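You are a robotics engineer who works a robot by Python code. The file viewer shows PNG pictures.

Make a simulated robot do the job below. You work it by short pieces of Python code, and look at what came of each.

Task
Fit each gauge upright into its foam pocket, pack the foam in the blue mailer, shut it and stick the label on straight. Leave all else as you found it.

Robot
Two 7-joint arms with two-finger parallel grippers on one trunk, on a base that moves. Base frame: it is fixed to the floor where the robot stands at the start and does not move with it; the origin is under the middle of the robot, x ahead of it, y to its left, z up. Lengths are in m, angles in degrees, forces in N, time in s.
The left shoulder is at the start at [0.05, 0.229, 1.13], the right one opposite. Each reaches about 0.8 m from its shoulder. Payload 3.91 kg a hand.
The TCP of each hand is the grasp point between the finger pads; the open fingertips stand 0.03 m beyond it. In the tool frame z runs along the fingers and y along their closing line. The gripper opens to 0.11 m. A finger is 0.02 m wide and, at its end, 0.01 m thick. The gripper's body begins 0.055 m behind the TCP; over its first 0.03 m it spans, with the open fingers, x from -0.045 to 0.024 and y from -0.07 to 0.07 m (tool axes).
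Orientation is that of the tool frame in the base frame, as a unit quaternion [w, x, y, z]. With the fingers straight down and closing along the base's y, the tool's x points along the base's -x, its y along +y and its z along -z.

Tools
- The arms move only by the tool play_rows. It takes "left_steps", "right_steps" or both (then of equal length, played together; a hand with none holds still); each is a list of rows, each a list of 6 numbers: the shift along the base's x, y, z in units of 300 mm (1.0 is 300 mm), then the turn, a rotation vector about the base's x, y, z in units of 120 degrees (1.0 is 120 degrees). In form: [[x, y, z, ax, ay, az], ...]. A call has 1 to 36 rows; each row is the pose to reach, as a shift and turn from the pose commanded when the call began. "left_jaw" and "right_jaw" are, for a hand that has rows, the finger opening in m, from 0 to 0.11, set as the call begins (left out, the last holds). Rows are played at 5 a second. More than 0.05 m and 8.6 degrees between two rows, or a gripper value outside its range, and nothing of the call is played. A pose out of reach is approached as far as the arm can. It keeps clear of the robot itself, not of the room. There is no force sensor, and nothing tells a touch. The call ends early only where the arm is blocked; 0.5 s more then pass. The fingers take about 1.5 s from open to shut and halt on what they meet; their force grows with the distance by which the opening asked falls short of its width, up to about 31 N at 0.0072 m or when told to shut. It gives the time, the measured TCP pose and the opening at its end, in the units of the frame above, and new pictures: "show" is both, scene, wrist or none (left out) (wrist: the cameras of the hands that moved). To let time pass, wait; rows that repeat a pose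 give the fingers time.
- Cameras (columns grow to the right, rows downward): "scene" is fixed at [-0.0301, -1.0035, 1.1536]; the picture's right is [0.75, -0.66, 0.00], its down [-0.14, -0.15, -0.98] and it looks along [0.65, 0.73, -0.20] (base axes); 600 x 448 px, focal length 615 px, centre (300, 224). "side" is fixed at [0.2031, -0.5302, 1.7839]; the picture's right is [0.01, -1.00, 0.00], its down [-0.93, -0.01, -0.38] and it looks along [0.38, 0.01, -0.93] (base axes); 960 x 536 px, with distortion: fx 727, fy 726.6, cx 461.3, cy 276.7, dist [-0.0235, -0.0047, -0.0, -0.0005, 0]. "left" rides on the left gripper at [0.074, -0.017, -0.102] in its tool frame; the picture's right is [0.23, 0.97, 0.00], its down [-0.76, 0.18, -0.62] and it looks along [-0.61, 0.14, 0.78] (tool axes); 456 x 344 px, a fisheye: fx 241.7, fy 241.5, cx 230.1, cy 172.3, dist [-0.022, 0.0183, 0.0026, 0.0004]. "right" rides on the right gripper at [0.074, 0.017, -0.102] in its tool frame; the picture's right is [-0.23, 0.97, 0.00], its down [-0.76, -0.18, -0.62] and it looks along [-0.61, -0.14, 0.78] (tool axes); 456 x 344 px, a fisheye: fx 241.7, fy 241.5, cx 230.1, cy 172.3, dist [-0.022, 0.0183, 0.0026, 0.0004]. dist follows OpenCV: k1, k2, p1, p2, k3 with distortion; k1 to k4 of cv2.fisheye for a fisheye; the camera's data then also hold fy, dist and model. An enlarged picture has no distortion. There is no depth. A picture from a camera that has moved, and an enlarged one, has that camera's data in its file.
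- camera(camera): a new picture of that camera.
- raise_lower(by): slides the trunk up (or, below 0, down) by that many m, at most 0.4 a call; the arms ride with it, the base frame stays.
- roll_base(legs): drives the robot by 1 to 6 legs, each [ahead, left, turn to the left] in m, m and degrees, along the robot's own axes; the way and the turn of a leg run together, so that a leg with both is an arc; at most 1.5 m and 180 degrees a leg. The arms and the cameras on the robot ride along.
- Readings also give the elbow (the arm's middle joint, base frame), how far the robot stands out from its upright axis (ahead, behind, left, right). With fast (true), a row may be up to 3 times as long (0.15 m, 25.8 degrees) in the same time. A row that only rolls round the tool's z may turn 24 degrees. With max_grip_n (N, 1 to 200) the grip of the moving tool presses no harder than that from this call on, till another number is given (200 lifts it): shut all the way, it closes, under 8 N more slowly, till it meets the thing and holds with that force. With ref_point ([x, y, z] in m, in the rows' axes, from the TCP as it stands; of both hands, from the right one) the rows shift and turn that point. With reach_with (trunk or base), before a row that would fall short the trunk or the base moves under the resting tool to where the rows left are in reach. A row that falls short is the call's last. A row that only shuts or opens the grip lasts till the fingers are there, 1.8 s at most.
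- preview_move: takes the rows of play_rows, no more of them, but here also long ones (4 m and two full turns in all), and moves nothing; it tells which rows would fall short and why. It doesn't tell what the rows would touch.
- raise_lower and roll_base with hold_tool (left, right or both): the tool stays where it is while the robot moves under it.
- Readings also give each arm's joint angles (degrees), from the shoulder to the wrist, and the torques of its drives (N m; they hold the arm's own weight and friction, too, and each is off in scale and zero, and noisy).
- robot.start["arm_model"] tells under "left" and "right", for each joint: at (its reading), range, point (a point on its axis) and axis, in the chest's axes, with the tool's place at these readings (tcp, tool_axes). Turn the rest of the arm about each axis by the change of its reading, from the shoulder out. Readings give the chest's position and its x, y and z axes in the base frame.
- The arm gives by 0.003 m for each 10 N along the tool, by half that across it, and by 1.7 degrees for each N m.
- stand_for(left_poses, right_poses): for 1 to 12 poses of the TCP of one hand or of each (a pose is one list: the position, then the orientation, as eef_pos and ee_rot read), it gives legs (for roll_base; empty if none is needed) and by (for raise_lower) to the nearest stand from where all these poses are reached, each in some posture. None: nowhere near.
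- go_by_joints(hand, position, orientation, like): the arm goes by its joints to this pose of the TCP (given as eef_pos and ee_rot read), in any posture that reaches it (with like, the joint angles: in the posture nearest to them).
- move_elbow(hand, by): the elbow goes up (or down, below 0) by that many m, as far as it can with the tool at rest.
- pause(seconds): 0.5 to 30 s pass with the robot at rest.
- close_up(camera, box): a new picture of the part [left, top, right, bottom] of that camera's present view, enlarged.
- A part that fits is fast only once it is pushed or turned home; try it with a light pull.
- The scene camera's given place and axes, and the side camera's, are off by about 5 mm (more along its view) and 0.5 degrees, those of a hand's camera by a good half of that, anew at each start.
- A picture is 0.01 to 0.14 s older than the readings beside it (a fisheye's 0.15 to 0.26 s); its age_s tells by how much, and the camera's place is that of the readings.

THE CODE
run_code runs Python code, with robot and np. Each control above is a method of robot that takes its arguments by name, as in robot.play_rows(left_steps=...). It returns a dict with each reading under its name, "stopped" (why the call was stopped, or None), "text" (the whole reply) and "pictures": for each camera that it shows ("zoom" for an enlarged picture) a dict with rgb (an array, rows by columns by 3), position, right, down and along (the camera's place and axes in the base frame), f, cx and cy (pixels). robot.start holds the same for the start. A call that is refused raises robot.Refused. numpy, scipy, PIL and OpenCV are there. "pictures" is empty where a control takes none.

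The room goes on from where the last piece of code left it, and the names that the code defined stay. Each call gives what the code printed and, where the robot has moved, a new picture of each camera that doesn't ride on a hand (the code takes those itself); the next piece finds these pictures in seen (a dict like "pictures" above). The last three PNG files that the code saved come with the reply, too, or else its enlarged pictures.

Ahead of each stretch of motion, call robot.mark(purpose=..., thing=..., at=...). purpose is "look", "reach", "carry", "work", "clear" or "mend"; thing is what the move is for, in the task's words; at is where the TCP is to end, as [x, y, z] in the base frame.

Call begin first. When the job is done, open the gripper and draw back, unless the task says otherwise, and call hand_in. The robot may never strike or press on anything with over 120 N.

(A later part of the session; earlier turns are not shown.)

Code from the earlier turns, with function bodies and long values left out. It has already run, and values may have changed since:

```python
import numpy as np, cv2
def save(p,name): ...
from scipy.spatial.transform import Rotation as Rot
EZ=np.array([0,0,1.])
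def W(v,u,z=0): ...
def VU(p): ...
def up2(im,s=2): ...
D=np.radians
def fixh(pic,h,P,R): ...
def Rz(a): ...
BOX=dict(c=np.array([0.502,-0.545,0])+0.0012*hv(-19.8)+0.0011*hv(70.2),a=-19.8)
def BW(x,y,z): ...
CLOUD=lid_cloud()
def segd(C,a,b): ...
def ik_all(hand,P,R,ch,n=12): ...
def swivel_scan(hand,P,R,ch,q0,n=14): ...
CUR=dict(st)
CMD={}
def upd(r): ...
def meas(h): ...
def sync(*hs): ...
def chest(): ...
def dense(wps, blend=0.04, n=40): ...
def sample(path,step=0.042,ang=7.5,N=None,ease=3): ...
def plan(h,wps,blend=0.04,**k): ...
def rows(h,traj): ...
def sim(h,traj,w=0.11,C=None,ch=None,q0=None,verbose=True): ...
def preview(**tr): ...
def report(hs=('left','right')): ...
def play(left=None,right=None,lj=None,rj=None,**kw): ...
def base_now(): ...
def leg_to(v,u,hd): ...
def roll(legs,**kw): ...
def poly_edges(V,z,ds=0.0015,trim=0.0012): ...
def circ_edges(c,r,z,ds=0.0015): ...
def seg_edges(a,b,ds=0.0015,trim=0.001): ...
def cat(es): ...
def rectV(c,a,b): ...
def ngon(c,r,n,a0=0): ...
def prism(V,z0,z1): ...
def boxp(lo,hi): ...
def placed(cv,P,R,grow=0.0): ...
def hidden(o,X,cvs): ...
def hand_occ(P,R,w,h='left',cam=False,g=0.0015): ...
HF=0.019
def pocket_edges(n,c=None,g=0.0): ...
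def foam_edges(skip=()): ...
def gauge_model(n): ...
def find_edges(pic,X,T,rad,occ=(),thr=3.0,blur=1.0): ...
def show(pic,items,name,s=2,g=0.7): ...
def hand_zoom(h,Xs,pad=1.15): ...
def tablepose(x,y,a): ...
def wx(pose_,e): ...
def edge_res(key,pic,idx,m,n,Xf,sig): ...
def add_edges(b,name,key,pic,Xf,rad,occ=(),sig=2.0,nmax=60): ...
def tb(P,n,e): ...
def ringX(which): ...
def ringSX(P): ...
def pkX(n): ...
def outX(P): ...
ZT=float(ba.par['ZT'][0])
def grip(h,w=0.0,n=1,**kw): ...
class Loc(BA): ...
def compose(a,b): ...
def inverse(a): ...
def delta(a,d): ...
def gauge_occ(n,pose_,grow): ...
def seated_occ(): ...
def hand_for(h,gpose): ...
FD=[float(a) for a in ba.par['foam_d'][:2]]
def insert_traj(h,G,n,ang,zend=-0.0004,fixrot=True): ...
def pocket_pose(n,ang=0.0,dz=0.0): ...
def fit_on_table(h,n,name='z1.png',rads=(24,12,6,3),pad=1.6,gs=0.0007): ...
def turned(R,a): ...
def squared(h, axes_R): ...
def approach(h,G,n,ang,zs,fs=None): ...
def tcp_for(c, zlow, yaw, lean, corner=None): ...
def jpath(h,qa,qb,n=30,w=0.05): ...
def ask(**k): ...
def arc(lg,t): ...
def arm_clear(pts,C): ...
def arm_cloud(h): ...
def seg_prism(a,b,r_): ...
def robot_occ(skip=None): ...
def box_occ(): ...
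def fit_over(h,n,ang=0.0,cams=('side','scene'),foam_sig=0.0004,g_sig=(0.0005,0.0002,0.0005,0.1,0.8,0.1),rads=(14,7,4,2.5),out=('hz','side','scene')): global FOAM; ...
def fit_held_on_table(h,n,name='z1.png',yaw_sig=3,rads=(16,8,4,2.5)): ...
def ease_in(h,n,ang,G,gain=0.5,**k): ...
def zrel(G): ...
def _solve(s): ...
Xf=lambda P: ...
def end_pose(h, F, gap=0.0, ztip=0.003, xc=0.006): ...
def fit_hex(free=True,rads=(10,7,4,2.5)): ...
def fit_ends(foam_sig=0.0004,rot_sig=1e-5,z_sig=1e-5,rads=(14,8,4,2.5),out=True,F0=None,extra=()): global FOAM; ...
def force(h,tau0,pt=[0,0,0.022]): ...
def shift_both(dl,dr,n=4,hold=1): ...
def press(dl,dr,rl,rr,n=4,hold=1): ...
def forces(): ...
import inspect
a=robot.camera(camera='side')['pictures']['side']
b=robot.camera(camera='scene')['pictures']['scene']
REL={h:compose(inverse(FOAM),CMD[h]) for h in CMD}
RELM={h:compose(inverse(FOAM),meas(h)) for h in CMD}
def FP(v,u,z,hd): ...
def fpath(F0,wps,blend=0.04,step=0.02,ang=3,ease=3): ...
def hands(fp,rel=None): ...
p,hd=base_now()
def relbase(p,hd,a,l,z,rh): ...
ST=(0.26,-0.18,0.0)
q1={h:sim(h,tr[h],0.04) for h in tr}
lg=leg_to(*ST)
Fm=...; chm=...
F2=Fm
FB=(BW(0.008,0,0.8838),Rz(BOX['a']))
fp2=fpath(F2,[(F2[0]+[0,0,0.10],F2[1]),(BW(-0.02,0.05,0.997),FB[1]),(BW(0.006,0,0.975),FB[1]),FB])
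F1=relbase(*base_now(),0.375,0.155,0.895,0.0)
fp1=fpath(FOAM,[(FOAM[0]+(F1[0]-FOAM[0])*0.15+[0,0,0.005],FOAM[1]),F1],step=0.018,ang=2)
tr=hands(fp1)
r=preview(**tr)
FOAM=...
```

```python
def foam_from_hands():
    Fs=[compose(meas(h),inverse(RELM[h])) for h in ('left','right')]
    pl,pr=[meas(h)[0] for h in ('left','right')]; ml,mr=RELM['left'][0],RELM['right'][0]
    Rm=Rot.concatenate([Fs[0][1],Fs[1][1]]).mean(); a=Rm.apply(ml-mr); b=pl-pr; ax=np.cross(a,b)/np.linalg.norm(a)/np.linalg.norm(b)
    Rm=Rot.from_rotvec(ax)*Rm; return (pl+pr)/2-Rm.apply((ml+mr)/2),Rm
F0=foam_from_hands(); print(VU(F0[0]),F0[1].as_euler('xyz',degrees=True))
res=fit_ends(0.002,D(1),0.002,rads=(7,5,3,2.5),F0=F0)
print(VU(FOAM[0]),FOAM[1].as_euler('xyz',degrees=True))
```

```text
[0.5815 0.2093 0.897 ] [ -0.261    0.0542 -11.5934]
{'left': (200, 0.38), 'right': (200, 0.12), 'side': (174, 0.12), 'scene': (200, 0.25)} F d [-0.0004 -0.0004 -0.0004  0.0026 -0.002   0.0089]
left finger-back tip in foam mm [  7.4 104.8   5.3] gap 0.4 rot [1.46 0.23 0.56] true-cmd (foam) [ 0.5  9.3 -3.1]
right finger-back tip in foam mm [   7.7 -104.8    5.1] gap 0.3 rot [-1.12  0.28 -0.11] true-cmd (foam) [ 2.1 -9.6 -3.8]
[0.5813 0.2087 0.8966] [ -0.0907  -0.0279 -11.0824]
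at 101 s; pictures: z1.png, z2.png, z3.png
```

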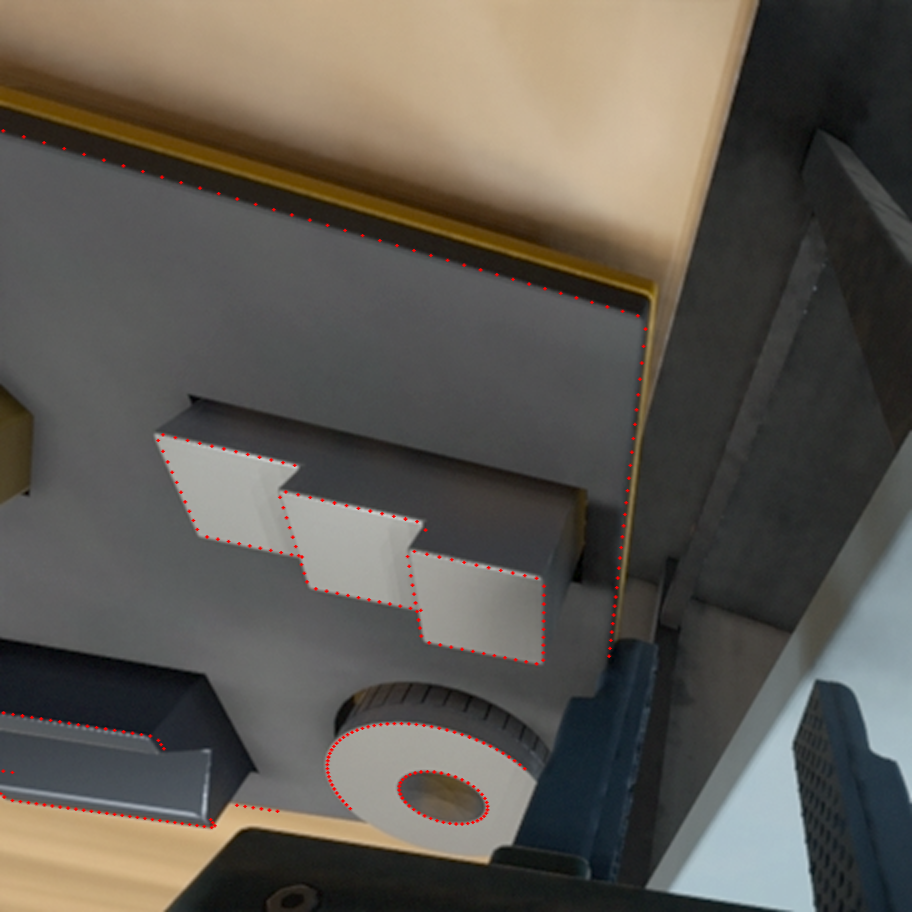

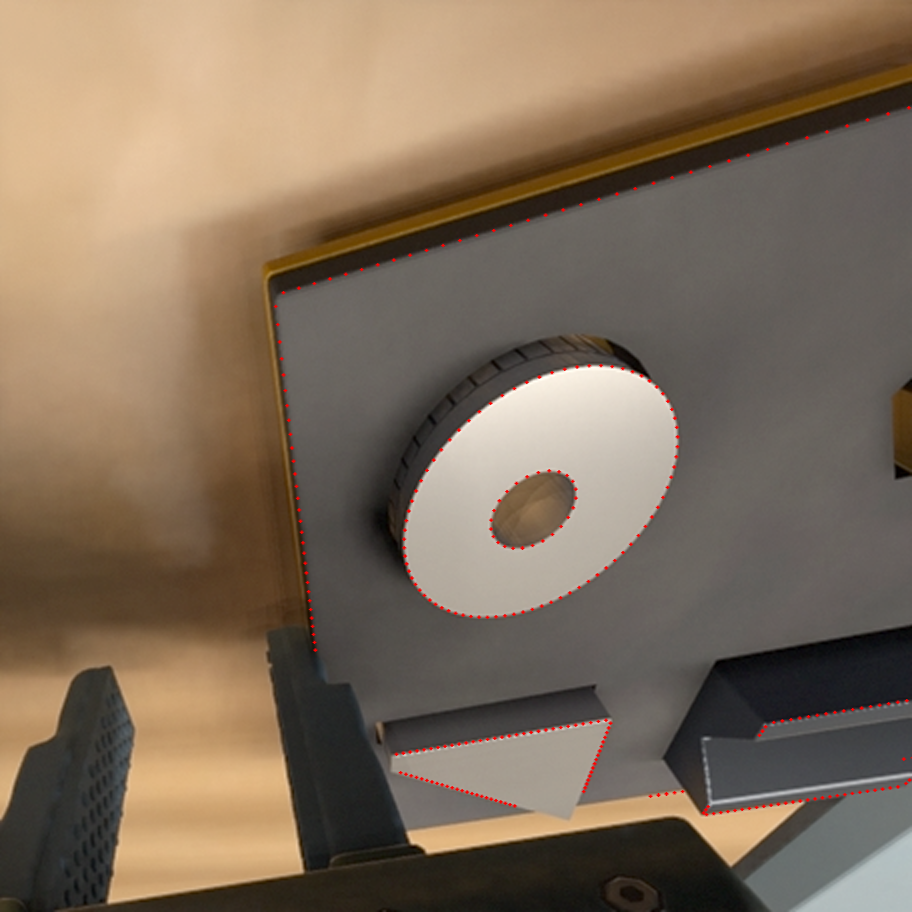

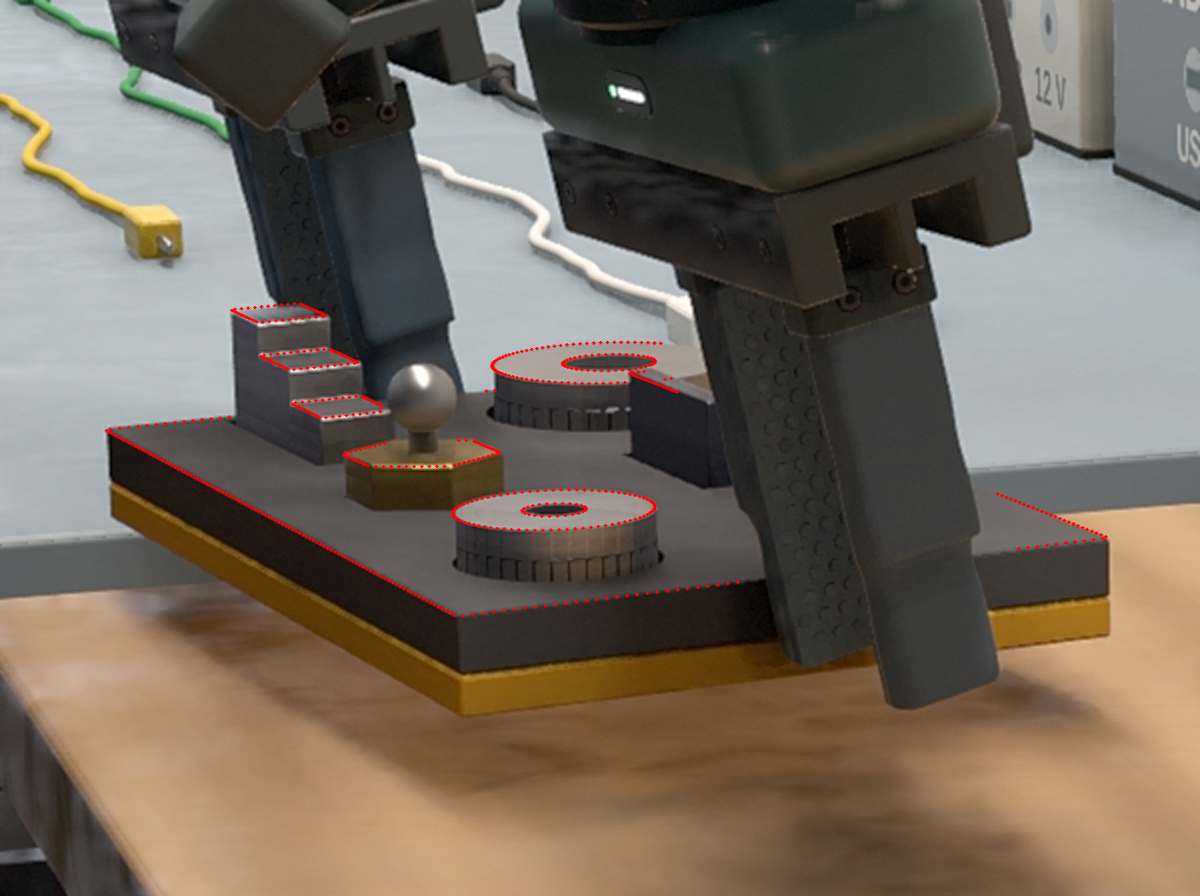

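```python
RELM={h:compose(inverse(FOAM),meas(h)) for h in CMD}; REL={h:compose(inverse(FOAM),CMD[h]) for h in CMD}
OFF={h:compose(inverse(meas(h)),CMD[h]) for h in CMD}
lg=leg_to(0.26,-0.17,0.0); pb,hb=arc(lg,1); p,hd=base_now()
endp=pb+Rz(hb-hd).apply(meas('right')[0]-p)
robot.mark(purpose='carry',thing='foam',at=[float(a) for a in endp])
r=upd(robot.roll_base(legs=[lg])); print(r['text'][:300])
for h in CMD: CMD[h]=compose(meas(h),OFF[h])
report(); p,hd=base_now(); print('base',VU(p),hd+19.6)
F0=foam_from_hands(); print(VU(F0[0]),F0[1].as_euler('xyz',degrees=True), np.linalg.norm(meas('left')[0]-meas('right')[0]))
```

```text
time: 106.2
left_eef_pos: [0.64, -0.1006, 0.931]
left_ee_rot: [0.104, 0.169, 0.98, -0.008]
left_width: 0.0362
left_joint angles: [81.4, 73.8, -83.5, 130.2, -103.5, 84.6, -123.7]
left_joint torques: [9.91, -7.62, 9.43, 5.94, 3.09, -5.05, 0.02]
left_elbow: [0.505, 0.1948, 1.1168]
right_eef_pos: [0.549
left pos [ 0.64   -0.1006  0.931 ] err mm [ 4.3 10.3 -2.9] rot err [ 2.18 -0.59  1.08] w 0.0362 
   q [81.4, 73.8, -83.5, 130.2, -103.5, 84.6, -123.7] elbow vu [0.41  0.353 1.117] 
   tau [9.91, -7.62, 9.43, 5.94, 3.09, -5.05, 0.02]
right pos [ 0.5499 -0.3505  0.9315] err mm [-2.2 -9.  -3.6] rot err [-2.15  1.22 -0.74] w 0.0357 
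   q [108.2, 8.7, -109.2, 110.0, 90.1, -72.0, 100.9] elbow vu [ 0.61  -0.422  1.222] 
   tau [15.06, -4.89, 15.47, -2.92, -1.47, 5.53, -0.16]
t 106.2 chest [0.1894, -0.2471, 1.1305] base [0.1897, -0.2453, -19.1]
base [ 0.261  -0.1675  0.    ] 0.5
[ 0.6353 -0.0142  0.8958] [ -0.2199   0.0284 -19.6709] 0.2656468896862901
at 106 s; pictures: scene, side
```

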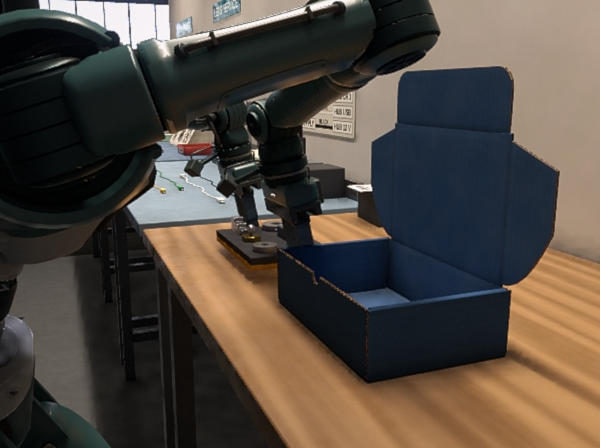

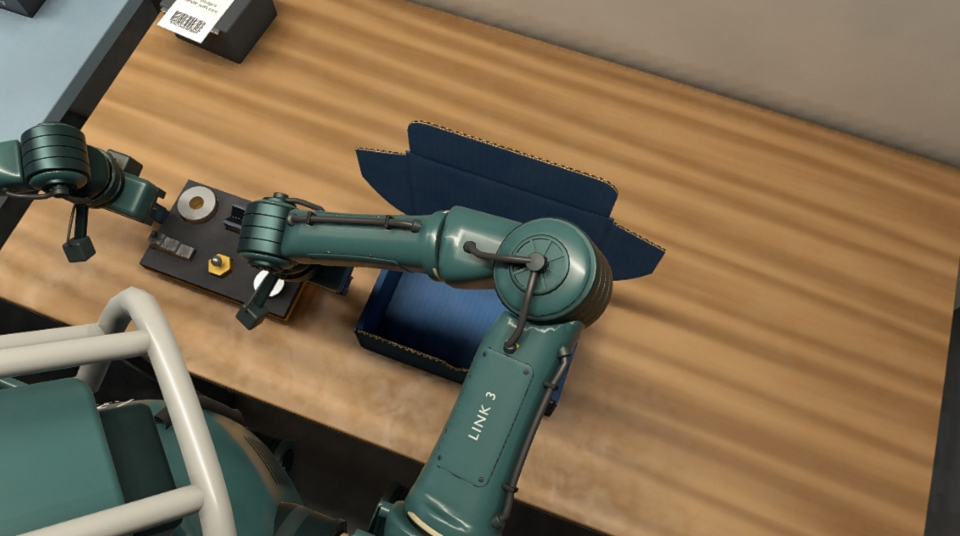

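```python
FOAM=F0; REL={h:compose(inverse(FOAM),CMD[h]) for h in CMD}
RB=Rz(BOX['a']); print('foam in box frame',RB.inv().apply(FOAM[0]-BOX['c']))
HOV=(BW(0.006,0,0.963),RB)
Fa=(FOAM[0]+[0,0,0.012],FOAM[1])
fp2=fpath(Fa,[(FOAM[0]*[1,1,0]+[0,0,0.99],RB),(BW(0.0,0.012,0.987),RB),HOV],blend=[0.035,0.025],step=0.019,ang=2,ease=3)
trm=hands(fp2,RELM)
for h in trm: sim(h,trm[h],0.04)
print(np.array([RB.inv().apply(F[0]-BOX['c']) for F in fp2]).round(3)[::2])
tr=hands(fp2); r=preview(**hands([Fa]+fp2))
if 'every row' in r['text']:
    robot.mark(purpose='carry',thing='foam',at=[float(a) for a in tr['right'][-1][0]])
    play(**hands([(FOAM[0]+[0,0,0.005],FOAM[1]),Fa]))
    if max(CUR['left_width'],CUR['right_width'])<0.0378:
        for h in tr: tr[h]+= [tr[h][-1]]
        play(**tr)
    F0=foam_from_hands(); print(RB.inv().apply(F0[0]-BOX['c']),F0[1].as_euler('xyz',degrees=True), np.linalg.norm(meas('left')[0]-meas('right')[0]))
```

```text
foam in box frame [-0.0227  0.3297  0.8958]
left 24 rows; ik err 0.0001 {'fing': (0.012, 23), 'body': (0.042, 23), 'neck': (0.061, 23), 'cam': (0.089, 23), 'upper': (0.241, 23), 'fore': (0.078, 23), 'wrist': (0.047, 23), 'elbow': (0.22, 23)} 
  qmin [  84.    8.  -84.  100. -101.   87. -125.] qmax [ 96.  74. -76. 130. -90. 100. -89.] end [ 94.   8. -84. 100. -97.  97. -89.] elbow [0.618 0.085 1.155]
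right 24 rows; ik err 0.0001 {'fing': (0.011, 23), 'body': (0.043, 23), 'neck': (0.061, 23), 'cam': (0.089, 23), 'upper': (0.096, 0), 'fore': (0.078, 23), 'wrist': (0.055, 23), 'elbow': (0.069, 0)} 
  qmin [ 110.    9. -111.  109.   91.  -86.   50.] qmax [ 121.   73. -101.  127.  101.  -74.  100.] end [ 119.   73. -111.  123.   91.  -84.   50.] elbow [ 0.415 -0.688  1.177]
[[-0.023  0.33   0.914]
 [-0.023  0.33   0.945]
 [-0.022  0.321  0.981]
 [-0.02   0.286  0.99 ]
 [-0.017  0.249  0.989]
 [-0.014  0.212  0.989]
 [-0.012  0.175  0.989]
 [-0.009  0.137  0.988]
 [-0.006  0.1    0.988]
 [-0.004  0.063  0.987]
 [-0.001  0.025  0.986]
 [ 0.005  0.003  0.968]]
preview: every row is in reach
left pos [ 0.6392 -0.0993  0.943 ] err mm [ 3.5 11.6 -2.9] rot err [ 2.34 -0.39  0.97] w 0.0361 
   q [82.6, 73.9, -82.3, 130.4, -101.6, 86.2, -123.9] elbow vu [0.415 0.351 1.12 ] 
   tau [10.29, -8.51, 9.45, 5.76, 3.16, -5.1, 0.0]
right pos [ 0.5511 -0.3509  0.9448] err mm [-1.  -9.4 -2.3] rot err [-2.02  1.31 -0.73] w 0.0358 
   q [109.2, 9.1, -107.8, 110.0, 91.6, -73.1, 100.1] elbow vu [ 0.608 -0.426  1.23 ] 
   tau [15.07, -4.9, 15.56, -3.29, -1.36, 5.58, -0.14]
t 107.1 chest [0.1896, -0.2471, 1.1304] base [0.1896, -0.2456, -19.1]
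left pos [ 0.5556 -0.4206  0.997 ] err mm [ 4.3 10.4 -4.5] rot err [ 2.49 -0.61  0.67] w 0.036 
   q [94.4, 7.8, -85.0, 100.3, -96.6, 96.5, -89.2] elbow vu [0.616 0.085 1.159] 
   tau [14.9, -7.64, 14.06, -0.63, -0.47, -6.12, -0.02]
right pos [ 0.4646 -0.669   0.9994] err mm [-2.5 -7.6 -2.4] rot err [-2.01  1.03 -0.93] w 0.0357 
   q [114.4, 73.6, -106.1, 124.0, 90.0, -85.3, 50.9] elbow vu [ 0.415 -0.693  1.171] 
   tau [10.83, -10.21, 9.77, 5.04, 3.54, 4.88, -0.21]
t 112.3 chest [0.1892, -0.2481, 1.133] base [0.1896, -0.2456, -19.1]
[0.0056 0.0003 0.9628] [ -0.6319  -0.0137 -19.9642] 0.2645549470336928
at 112 s; pictures: scene, side
```

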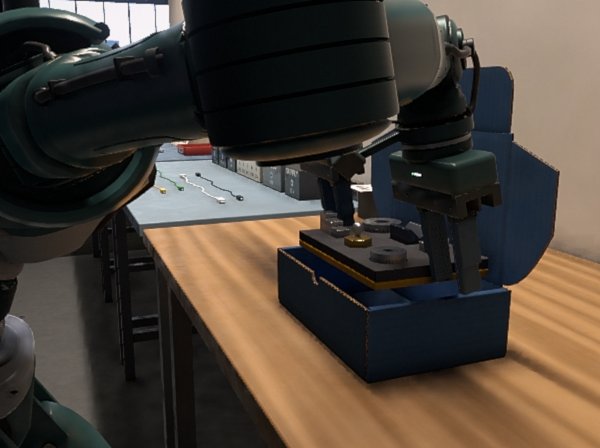

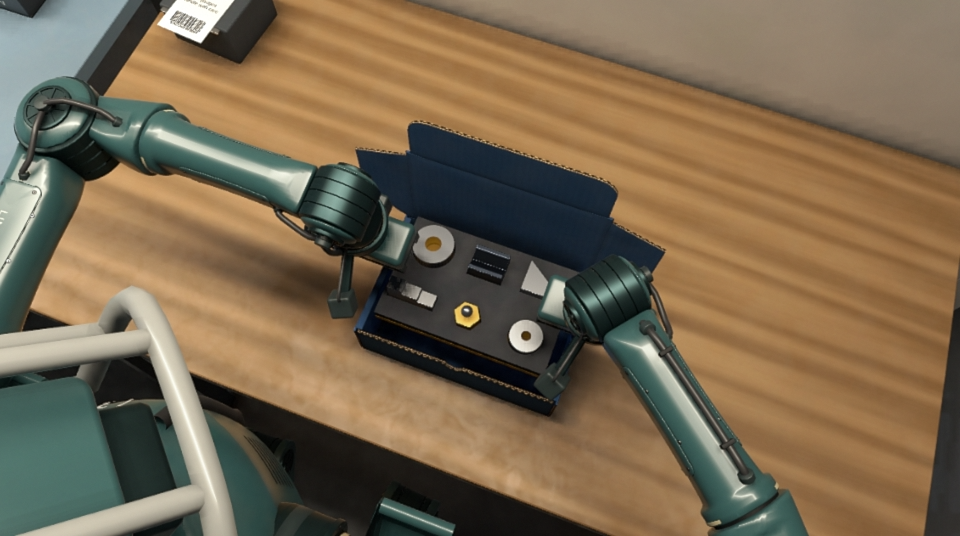

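```python
res=fit_ends(0.002,D(1),0.002,rads=(7,5,3,2.5),F0=F0,out=False)
print((RB.inv().apply(FOAM[0]-BOX['c'])*1000).round(1),FOAM[1].as_euler('xyz',degrees=True))
def box_edges(z=0.955,li=0.1185,lo=0.127,di=0.0802,do=0.083):
    return cat([poly_edges([(-di,-li),(di,-li),(di,li),(-di,li)],z,0.002),poly_edges([(-do,-lo),(do,-lo),(do,lo),(-do,lo)],z,0.002)])
BP=(BOX['c'],RB); hp={}
for i,(h,s) in enumerate((('left',1),('right',-1))):
    pic=hand_zoom(h,np.array([BW(-0.085,s*0.14,0.955),BW(0.04,s*0.15,0.955),BW(-0.085,s*0.08,0.955),BW(0.04,s*0.09,0.98)]),1.05)
    pic=fixh(pic,h,*res[h]); hp[h]=pic
    occ=hand_occ(*res[h],CUR[h+'_width'])+[placed(boxp([-FD[0]/2,-FD[1]/2,0],[FD[0]/2,FD[1]/2,HF]),*FOAM,0.0)]
    X=wx(BP,box_edges())[0][::3]
    show(pic,[(X,occ,(255,0,0))],'z%d.png'%(i+1),2,g=0.55)
```

```text
{'left': (200, 0.23), 'right': (200, 0.32), 'side': (200, 0.18), 'scene': (200, 0.15)} F d [-0.0002  0.0017  0.0009 -0.0067  0.0035 -0.008 ]
left finger-back tip in foam mm [  7.4 105.2   5.6] gap 0.8 rot [2.79 0.37 0.54] true-cmd (foam) [ 0.6 11.5 -3.8]
right finger-back tip in foam mm [   7.9 -104.2    4.8] gap -0.3 rot [ 0.41 -0.02  0.07] true-cmd (foam) [-0.3 -7.3 -1.9]
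[  4.8   1.9 963.6] [ -1.0606   0.0442 -20.4226]
at 112 s; pictures: z1.png, z2.png
```

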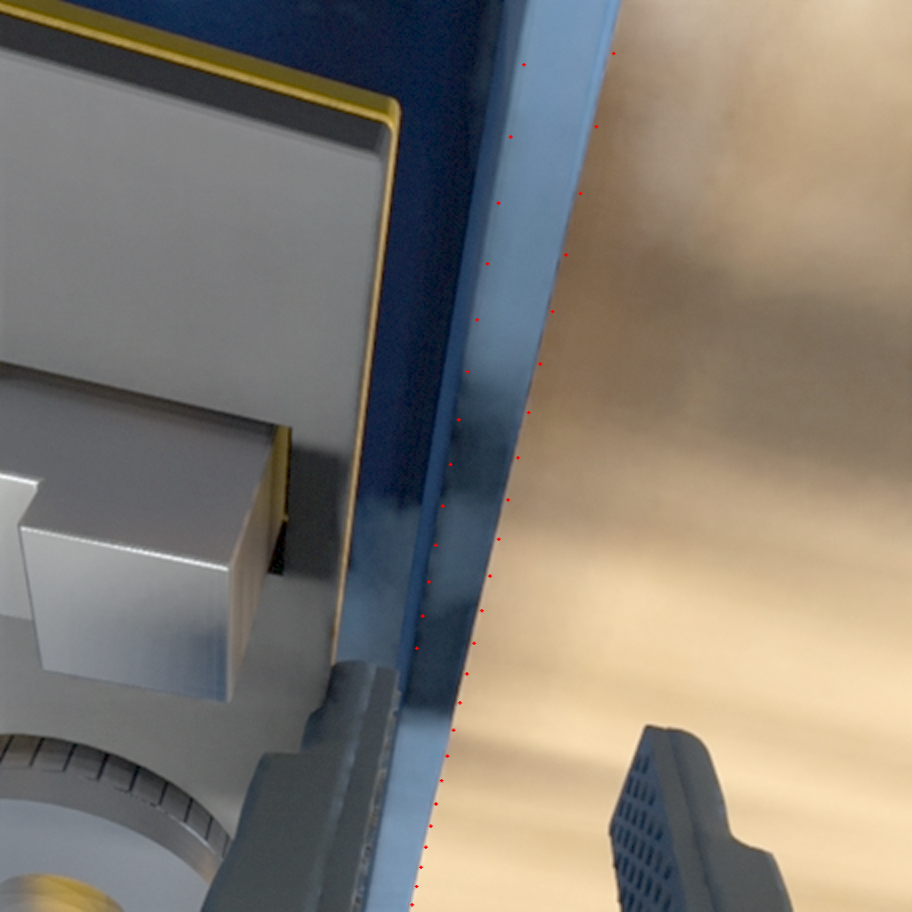

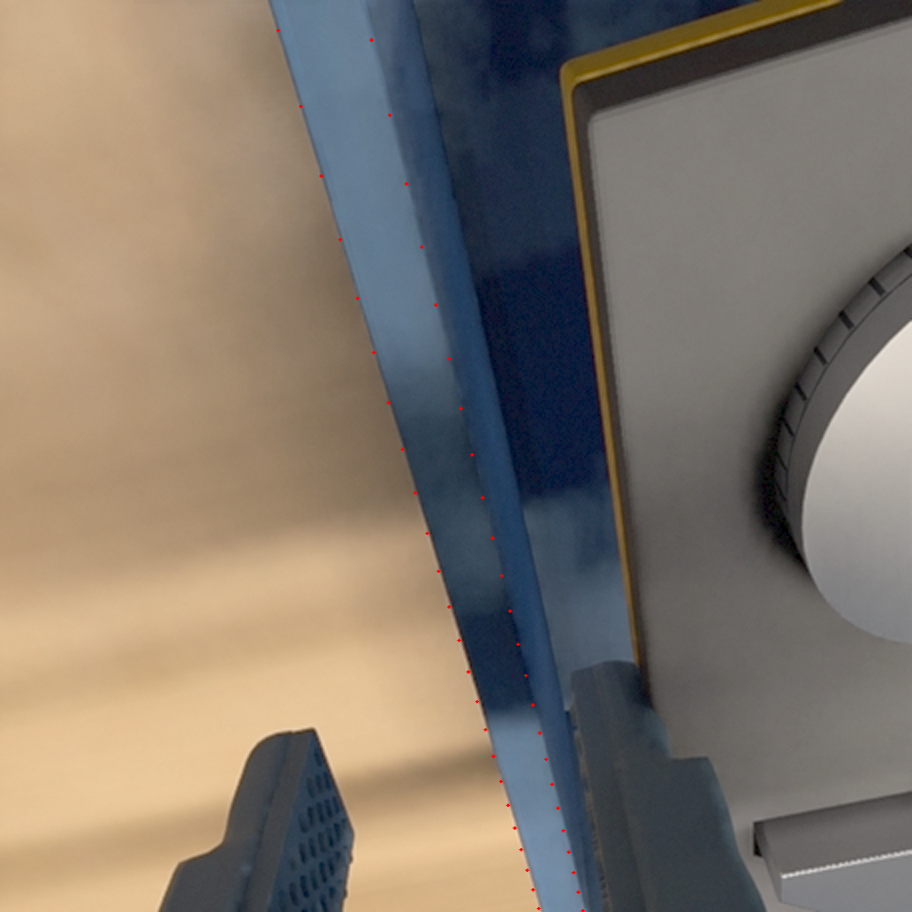

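```python
def boxshift(wl,wr,rl=None,rr=None):
    # lists of offsets (mm, box frame) from the commanded poses
    out={}
    for h,w_ in (('left',wl),('right',wr)):
        P0,R0_=CMD[h]; out[h]=[(P0+RB.apply(np.array(d,float)/1000),R0_) for d in w_]
    return out
zs=[-2,-6,-13,-23,-35,-47,-58,-67,-74,-79,-82,-83,-83]
cf=[0.5,1]+[1]*11
wl=[[ (3-1.0)*c_,-2.0*c_,z+1.7*c_] for z,c_ in zip(zs,cf)]; wr=[[(3+1.0)*c_,-2.0*c_,z-1.7*c_] for z,c_ in zip(zs,cf)]
tr=boxshift(wl,wr)
for h in tr: sim(h,tr[h],0.04)
r=preview(**tr)
if 'every row' in r['text']:
    robot.mark(purpose='carry',thing='foam',at=[float(a) for a in tr['right'][-1][0]])
    play(**tr)
    RELM={h:compose(inverse(FOAM),res[h]) for h in res}
    F0=foam_from_hands(); print(RB.inv().apply(F0[0]-BOX['c']),F0[1].as_euler('xyz',degrees=True), np.linalg.norm(meas('left')[0]-meas('right')[0]))
```

```text
left 13 rows; ik err 0.0002 {'fing': (0.0, 3), 'body': (0.014, 11), 'neck': (0.043, 12), 'cam': (0.028, 12), 'upper': (0.23, 12), 'fore': (0.075, 10), 'wrist': (0.044, 9), 'elbow': (0.216, 2)} 
  qmin [  87.    7.  -92.  100. -106.   88.  -90.] qmax [ 94.   7. -84. 100. -97.  95. -88.] end [  87.    7.  -92.  100. -106.   88.  -88.] elbow [0.619 0.081 1.115]
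right 13 rows; ik err 0.0002 {'fing': (0.0, 3), 'body': (0.012, 12), 'neck': (0.039, 11), 'cam': (0.025, 12), 'upper': (0.244, 11), 'fore': (0.075, 12), 'wrist': (0.048, 10), 'elbow': (0.263, 10)} 
  qmin [ 104.   73. -112.  123.   80.  -83.   50.] qmax [ 114.   74. -106.  124.   91.  -72.   53.] end [ 104.   73. -112.  124.   80.  -72.   53.] elbow [ 0.422 -0.689  1.152]
preview: every row is in reach
left pos [ 0.5573 -0.4223  0.9192] err mm [ 4.8 11.3 -1. ] rot err [ 2.12 -0.65  0.75] w 0.036 
   q [87.6, 7.8, -92.1, 100.3, -104.7, 89.7, -88.0] elbow vu [0.619 0.084 1.119] 
   tau [12.47, -9.27, 12.88, 1.42, -0.4, -6.07, -0.11]
right pos [ 0.4682 -0.6738  0.9197] err mm [-2.  -9.1  2.6] rot err [-1.95  0.78 -0.8 ] w 0.0352 
   q [107.0, 73.0, -114.4, 123.4, 79.8, -73.4, 52.7] elbow vu [ 0.421 -0.689  1.154] 
   tau [7.86, -9.72, 7.88, 7.46, 3.45, 4.89, -0.23]
t 115.0 chest [0.189, -0.2471, 1.13] base [0.1896, -0.2456, -19.1]
[ 0.0087 -0.0004  0.8843] [ -0.6171  -0.2301 -19.6331] 0.266816997209698
at 115 s; pictures: scene, side
```

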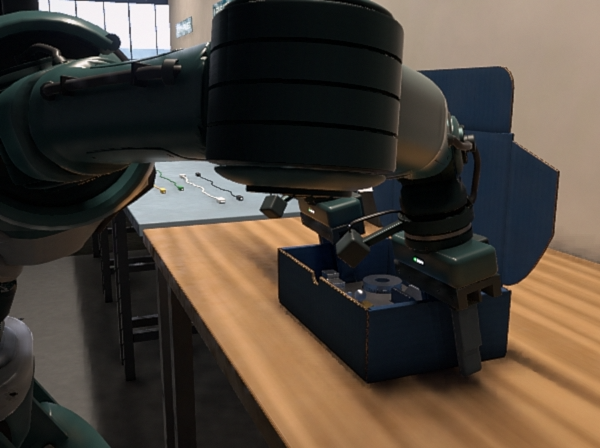

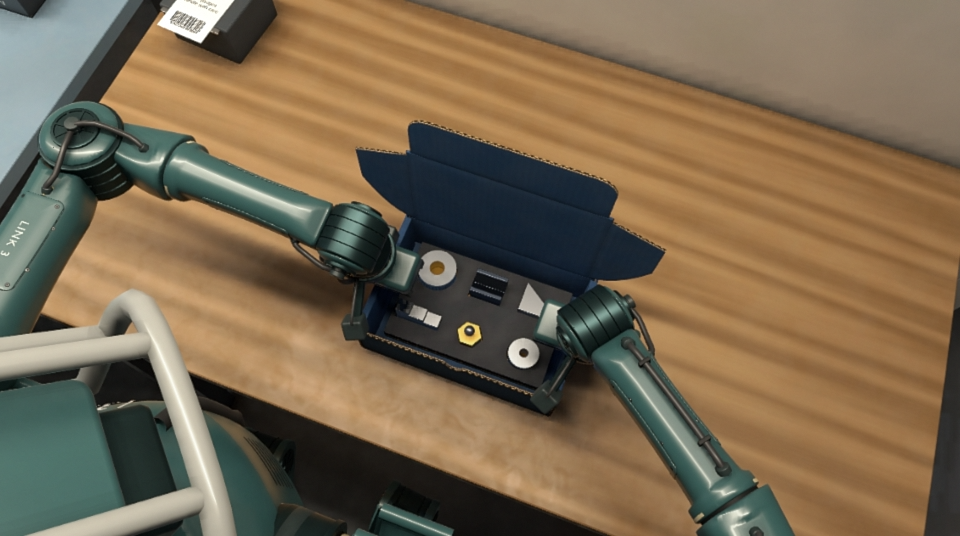

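```python
def wall_occ():
    o=[boxp([-0.083,s*0.1185 if s>0 else -0.127,ZT],[0.083,0.127 if s>0 else -0.1185,0.955]) for s in (1,-1)]+[boxp([-0.083,-0.127,ZT],[-0.080,0.127,0.955]),boxp([0.080,-0.127,ZT],[0.083,0.127,0.955])]
    return [placed(k,BOX['c'],RB,0.001) for k in o]
res=fit_ends(0.002,D(1),0.002,rads=(7,5,3,2.5),F0=F0,out=False,extra=wall_occ())
print((RB.inv().apply(FOAM[0]-BOX['c'])*1000).round(1),FOAM[1].as_euler('xyz',degrees=True))
for i,(h,s) in enumerate((('left',1),('right',-1))):
    pic=fixh(robot.camera(camera=h)['pictures'][h],h,*res[h])
    occ=hand_occ(*res[h],CUR[h+'_width'])
    X=wx(BP,box_edges())[0][::3]
    show(pic,[(X,occ,(255,0,0))],'z%d.png'%(i+1),2,g=0.55)
p=hand_zoom('side',np.array([BW(-0.09,0.13,0.955),BW(0.09,0.13,0.955),BW(-0.09,-0.13,0.955),BW(0.09,-0.13,0.955)]),1.05)
show(p,[(wx(BP,box_edges())[0][::2],robot_occ(),(255,0,0))],'z3.png',1,g=0.55)
```

```text
{'left': (200, 0.16), 'right': (200, 0.2), 'side': (200, 0.14), 'scene': (137, 0.19)} F d [ 0.0001  0.0007 -0.0005  0.0071 -0.0025 -0.0005]
left finger-back tip in foam mm [  7.3 105.2   5.6] gap 0.8 rot [ 1.62  0.48 -0.1 ] true-cmd (foam) [ 0.9 12.  -1. ]
right finger-back tip in foam mm [   7.7 -104.9    5.1] gap 0.4 rot [-0.33 -0.   -0.66] true-cmd (foam) [ 0.4 -7.4  1.7]
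[  8.5   0.3 883.8] [ -0.1867  -0.2271 -19.6659]
at 115 s; pictures: z1.png, z2.png, z3.png
```

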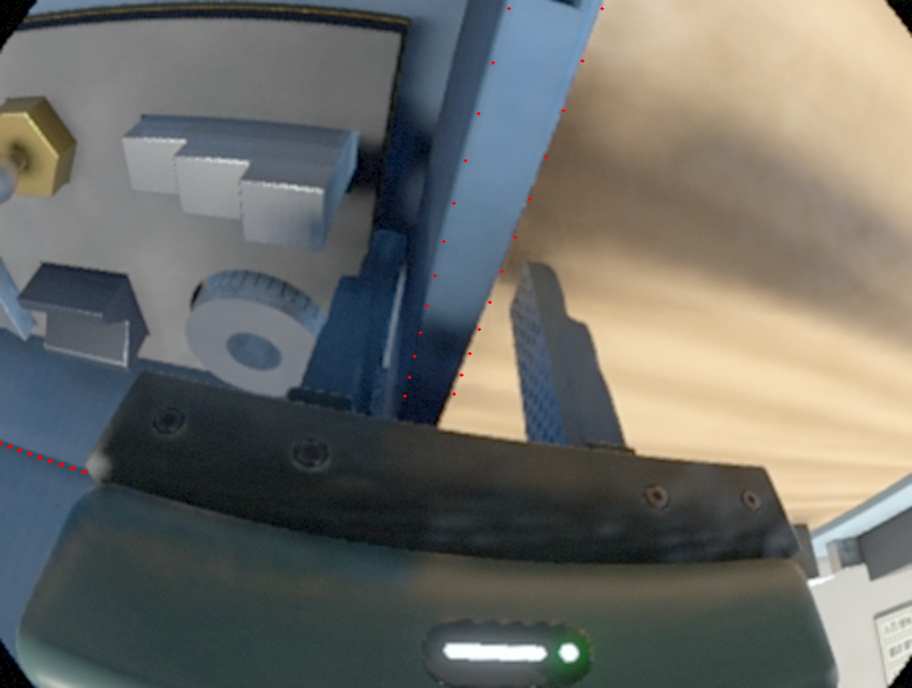

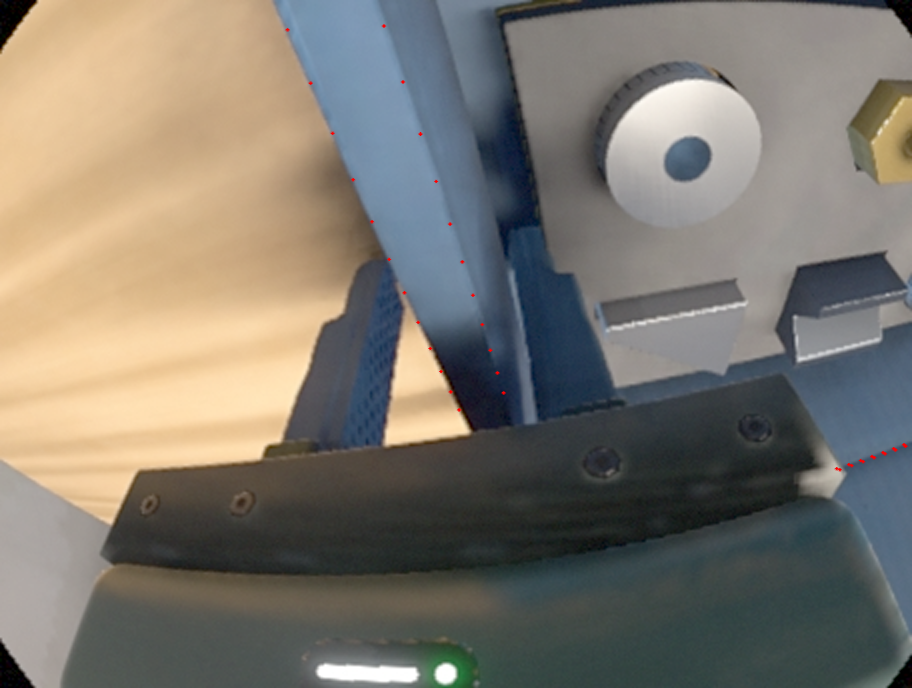

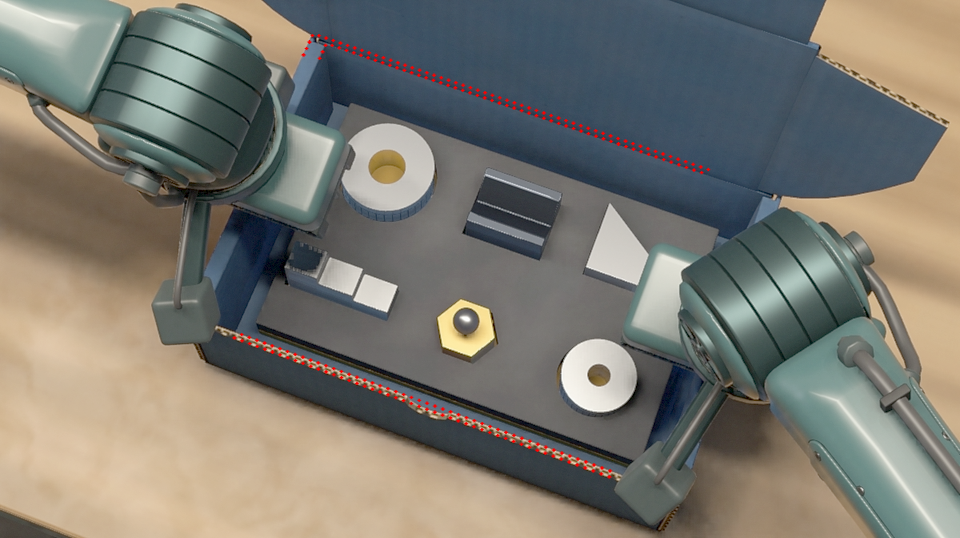

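```python
tg={}
for h,s in (('left',1),('right',-1)):
    P_,R_=end_pose(h,(FOAM[0],RB),gap=0.001,ztip=0.0058,xc=0.0063)
    tg[h]=(P_+RB.apply([0,-0.001,0]),R_)
    print(h,(RB.inv().apply(tg[h][0]-CMD[h][0])*1000).round(1),np.degrees(RB.inv().apply((tg[h][1]*CMD[h][1].inv()).as_rotvec())).round(2))
tr={h:plan(h,[tg[h]],N=4,ease=1) for h in tg}
for h in tr: tr[h]+=[tr[h][-1]]
robot.mark(purpose='clear',thing='foam',at=[float(a) for a in tg['right'][0]])
play(**tr)
res=fit_ends(0.001,D(0.2),0.0005,rads=(7,5,3,2.5),out=False,extra=wall_occ())
print((RB.inv().apply(FOAM[0]-BOX['c'])*1000).round(1),FOAM[1].as_euler('xyz',degrees=True))
for i,(h,s) in enumerate((('left',1),('right',-1))):
    pic=fixh(hand_zoom(h,np.array([BW(-0.03,s*0.125,0.90),BW(0.03,s*0.125,0.955),BW(-0.03,s*0.09,0.90),BW(0.03,s*0.09,0.92)]),1.05),h,*res[h])
    show(pic,[(wx(BP,box_edges())[0][::3],hand_occ(*res[h],CUR[h+'_width']),(255,0,0))],'z%d.png'%(i+1),2,g=0.5)
```

```text
left [ 1.2 13.9  0.8] [0.92 0.13 0.86]
right [  0.4 -11.7   3.9] [-1.58  0.18 -0.39]
left pos [ 0.5591 -0.4209  0.9205] err mm [ 0.8  0.  -0.5] rot err [ 0.22 -0.17 -0.21] w 0.0402 
   q [87.7, 9.1, -91.8, 101.6, -104.7, 88.9, -88.1] elbow vu [0.619 0.091 1.116] 
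   tau [12.77, 0.68, 7.46, -0.06, 0.02, -0.21, 0.0]
right pos [ 0.4658 -0.6748  0.9221] err mm [-0.8  1.   1.1] rot err [-0.2   0.15 -0.13] w 0.0394 
   q [107.3, 73.7, -113.8, 123.5, 80.4, -74.1, 51.7] elbow vu [ 0.415 -0.691  1.153] 
   tau [9.8, -2.89, 6.32, 0.93, 0.31, 0.67, -0.24]
t 116.2 chest [0.189, -0.2474, 1.1299] base [0.1896, -0.2456, -19.1]
{'left': (200, 0.16), 'right': (200, 0.14), 'side': (200, 0.16), 'scene': (148, 0.18)} F d [-0.0005  0.0004 -0.0001  0.0008 -0.0019 -0.0079]
left finger-back tip in foam mm [  7.  105.6   7.5] gap 1.2 rot [0.55 0.48 0.22] true-cmd (foam) [-0.5  1.2 -0.4]
right finger-back tip in foam mm [   8.  -105.3    8. ] gap 0.8 rot [-0.35  0.33  0.28] true-cmd (foam) [-0.8  1.9  0.5]
[  7.9   0.5 883.7] [ -0.1068  -0.316  -20.1173]
at 116 s; pictures: scene, side, z1.png, z2.png
```

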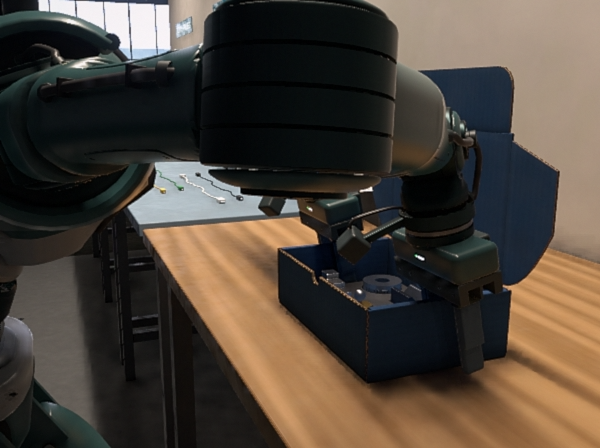

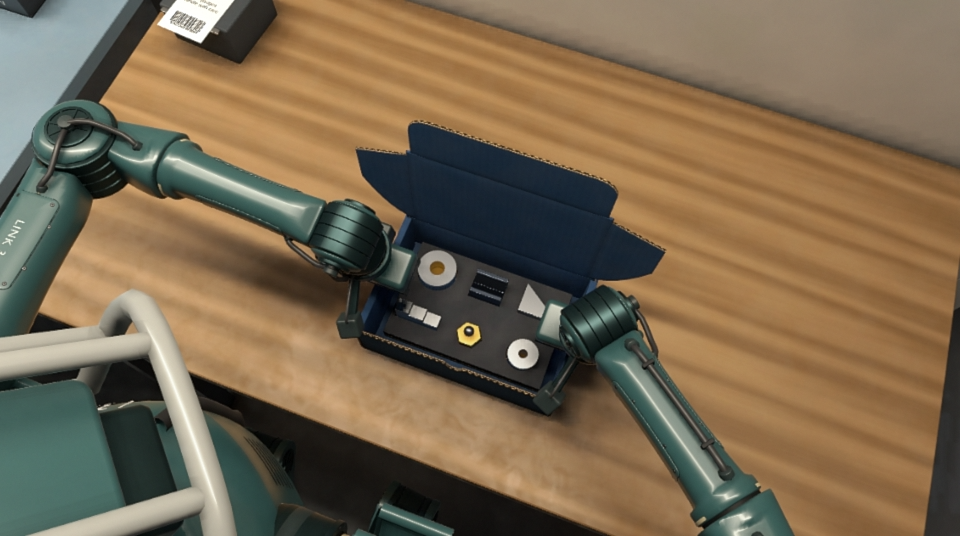

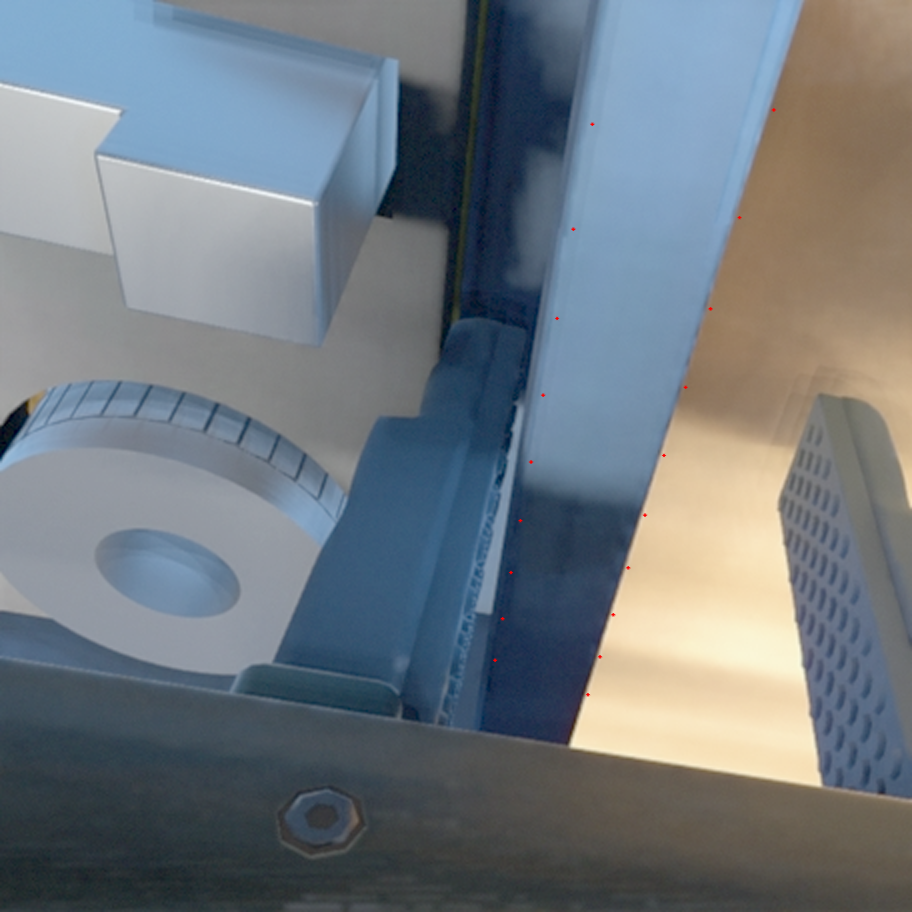

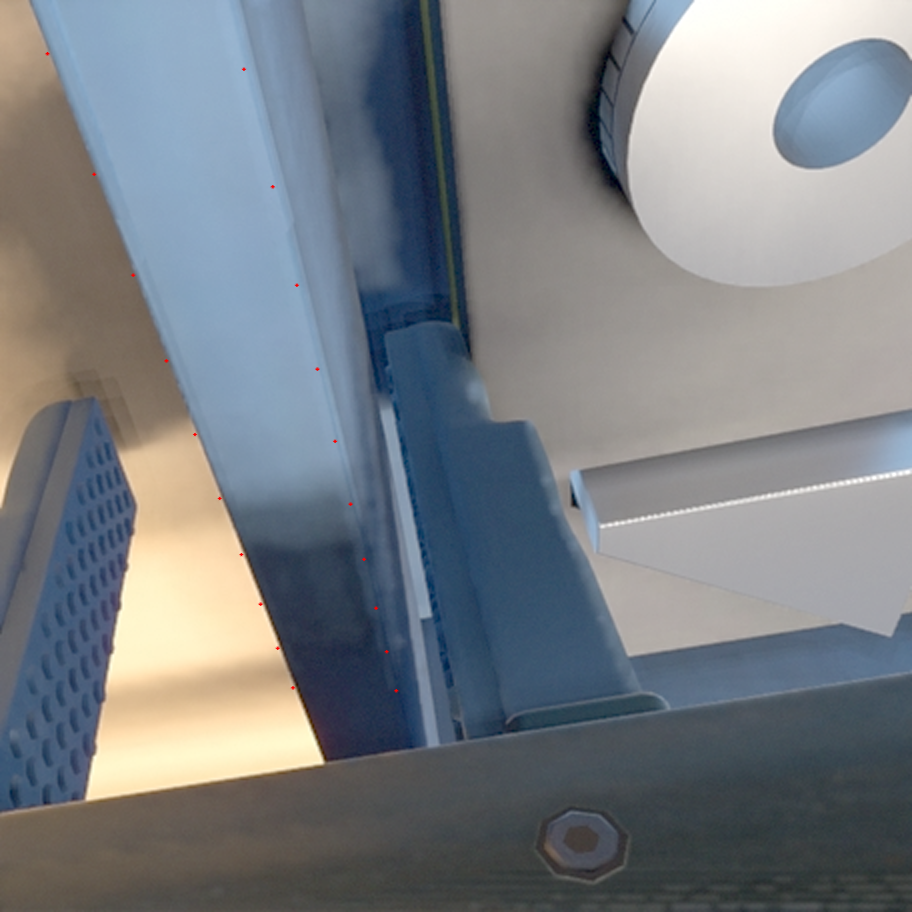

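```python
LID=dict(hx=0.082,hz=0.956,L=0.161,hw=0.115,fl=0.067,fw=0.11,fr=0.016,wl=0.064)
WING=np.array([(0.005,0.0),(0.0075,0.012),(0.014,0.025),(0.026,0.039),(0.044,0.052),(0.068,0.064),(0.128,0.064),(0.151,0.0)])
def lidT(phi,B=None):
    B=B or BP; return compose(B,(np.array([LID['hx'],0,LID['hz']]),Rot.from_euler('y',-phi,degrees=True)))   # local: z along lid, -x inside
def wingT(phi,th,s,B=None): return compose(lidT(phi,B),(np.array([0,s*LID['hw'],0]),Rz(s*th)))   # local: s*y along wing
def flapT(phi,tf,B=None): return compose(lidT(phi,B),(np.array([0,0,LID['L']]),Rot.from_euler('y',-tf,degrees=True)))
def chain(pts,ds=0.002): return cat([seg_edges(pts[i],pts[i+1],ds,0.0008) for i in range(len(pts)-1)])
def flap_outline(x=0):
    fl,fw,fr=LID['fl'],LID['fw'],LID['fr']; a=np.radians(np.linspace(0,90,5))
    half=[(x,fw,0.002)]+[(x,fw-fr+fr*np.cos(t),fl-fr+fr*np.sin(t)) for t in a]; return np.array(half+[(p[0],-p[1],p[2]) for p in half[::-1]])
def lid_edges(phi,tl,tr_,tf,B=None,x=0.0):
    es=[wx(wingT(phi,th,s,B),chain([(x,s*w_,s_) for s_,w_ in WING])) for s,th in ((1,tl),(-1,tr_))]
    es.append(wx(flapT(phi,tf,B),chain(flap_outline(x)))); return cat(es)
def lid_creases(phi,B=None,x=0.0):
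    hw,L_=LID['hw'],LID['L']; return wx(lidT(phi,B),chain([(x,hw,0),(x,hw,L_),(x,-hw,L_),(x,-hw,0)]))
Xl=lid_edges(0,0,0,0)[0]
ps=hand_zoom('side',Xl,1.1); pc=hand_zoom('scene',Xl,1.1)
show(ps,[(Xl[::2],robot_occ(),(255,0,0)),(lid_creases(0)[0][::3],[],(0,255,0))],'z1.png',1,g=0.55)
show(pc,[(Xl[::2],robot_occ(),(255,0,0)),(lid_creases(0)[0][::3],[],(0,255,0))],'z2.png',2,g=0.55)
```

```text
at 116 s; pictures: z1.png, z2.png
```

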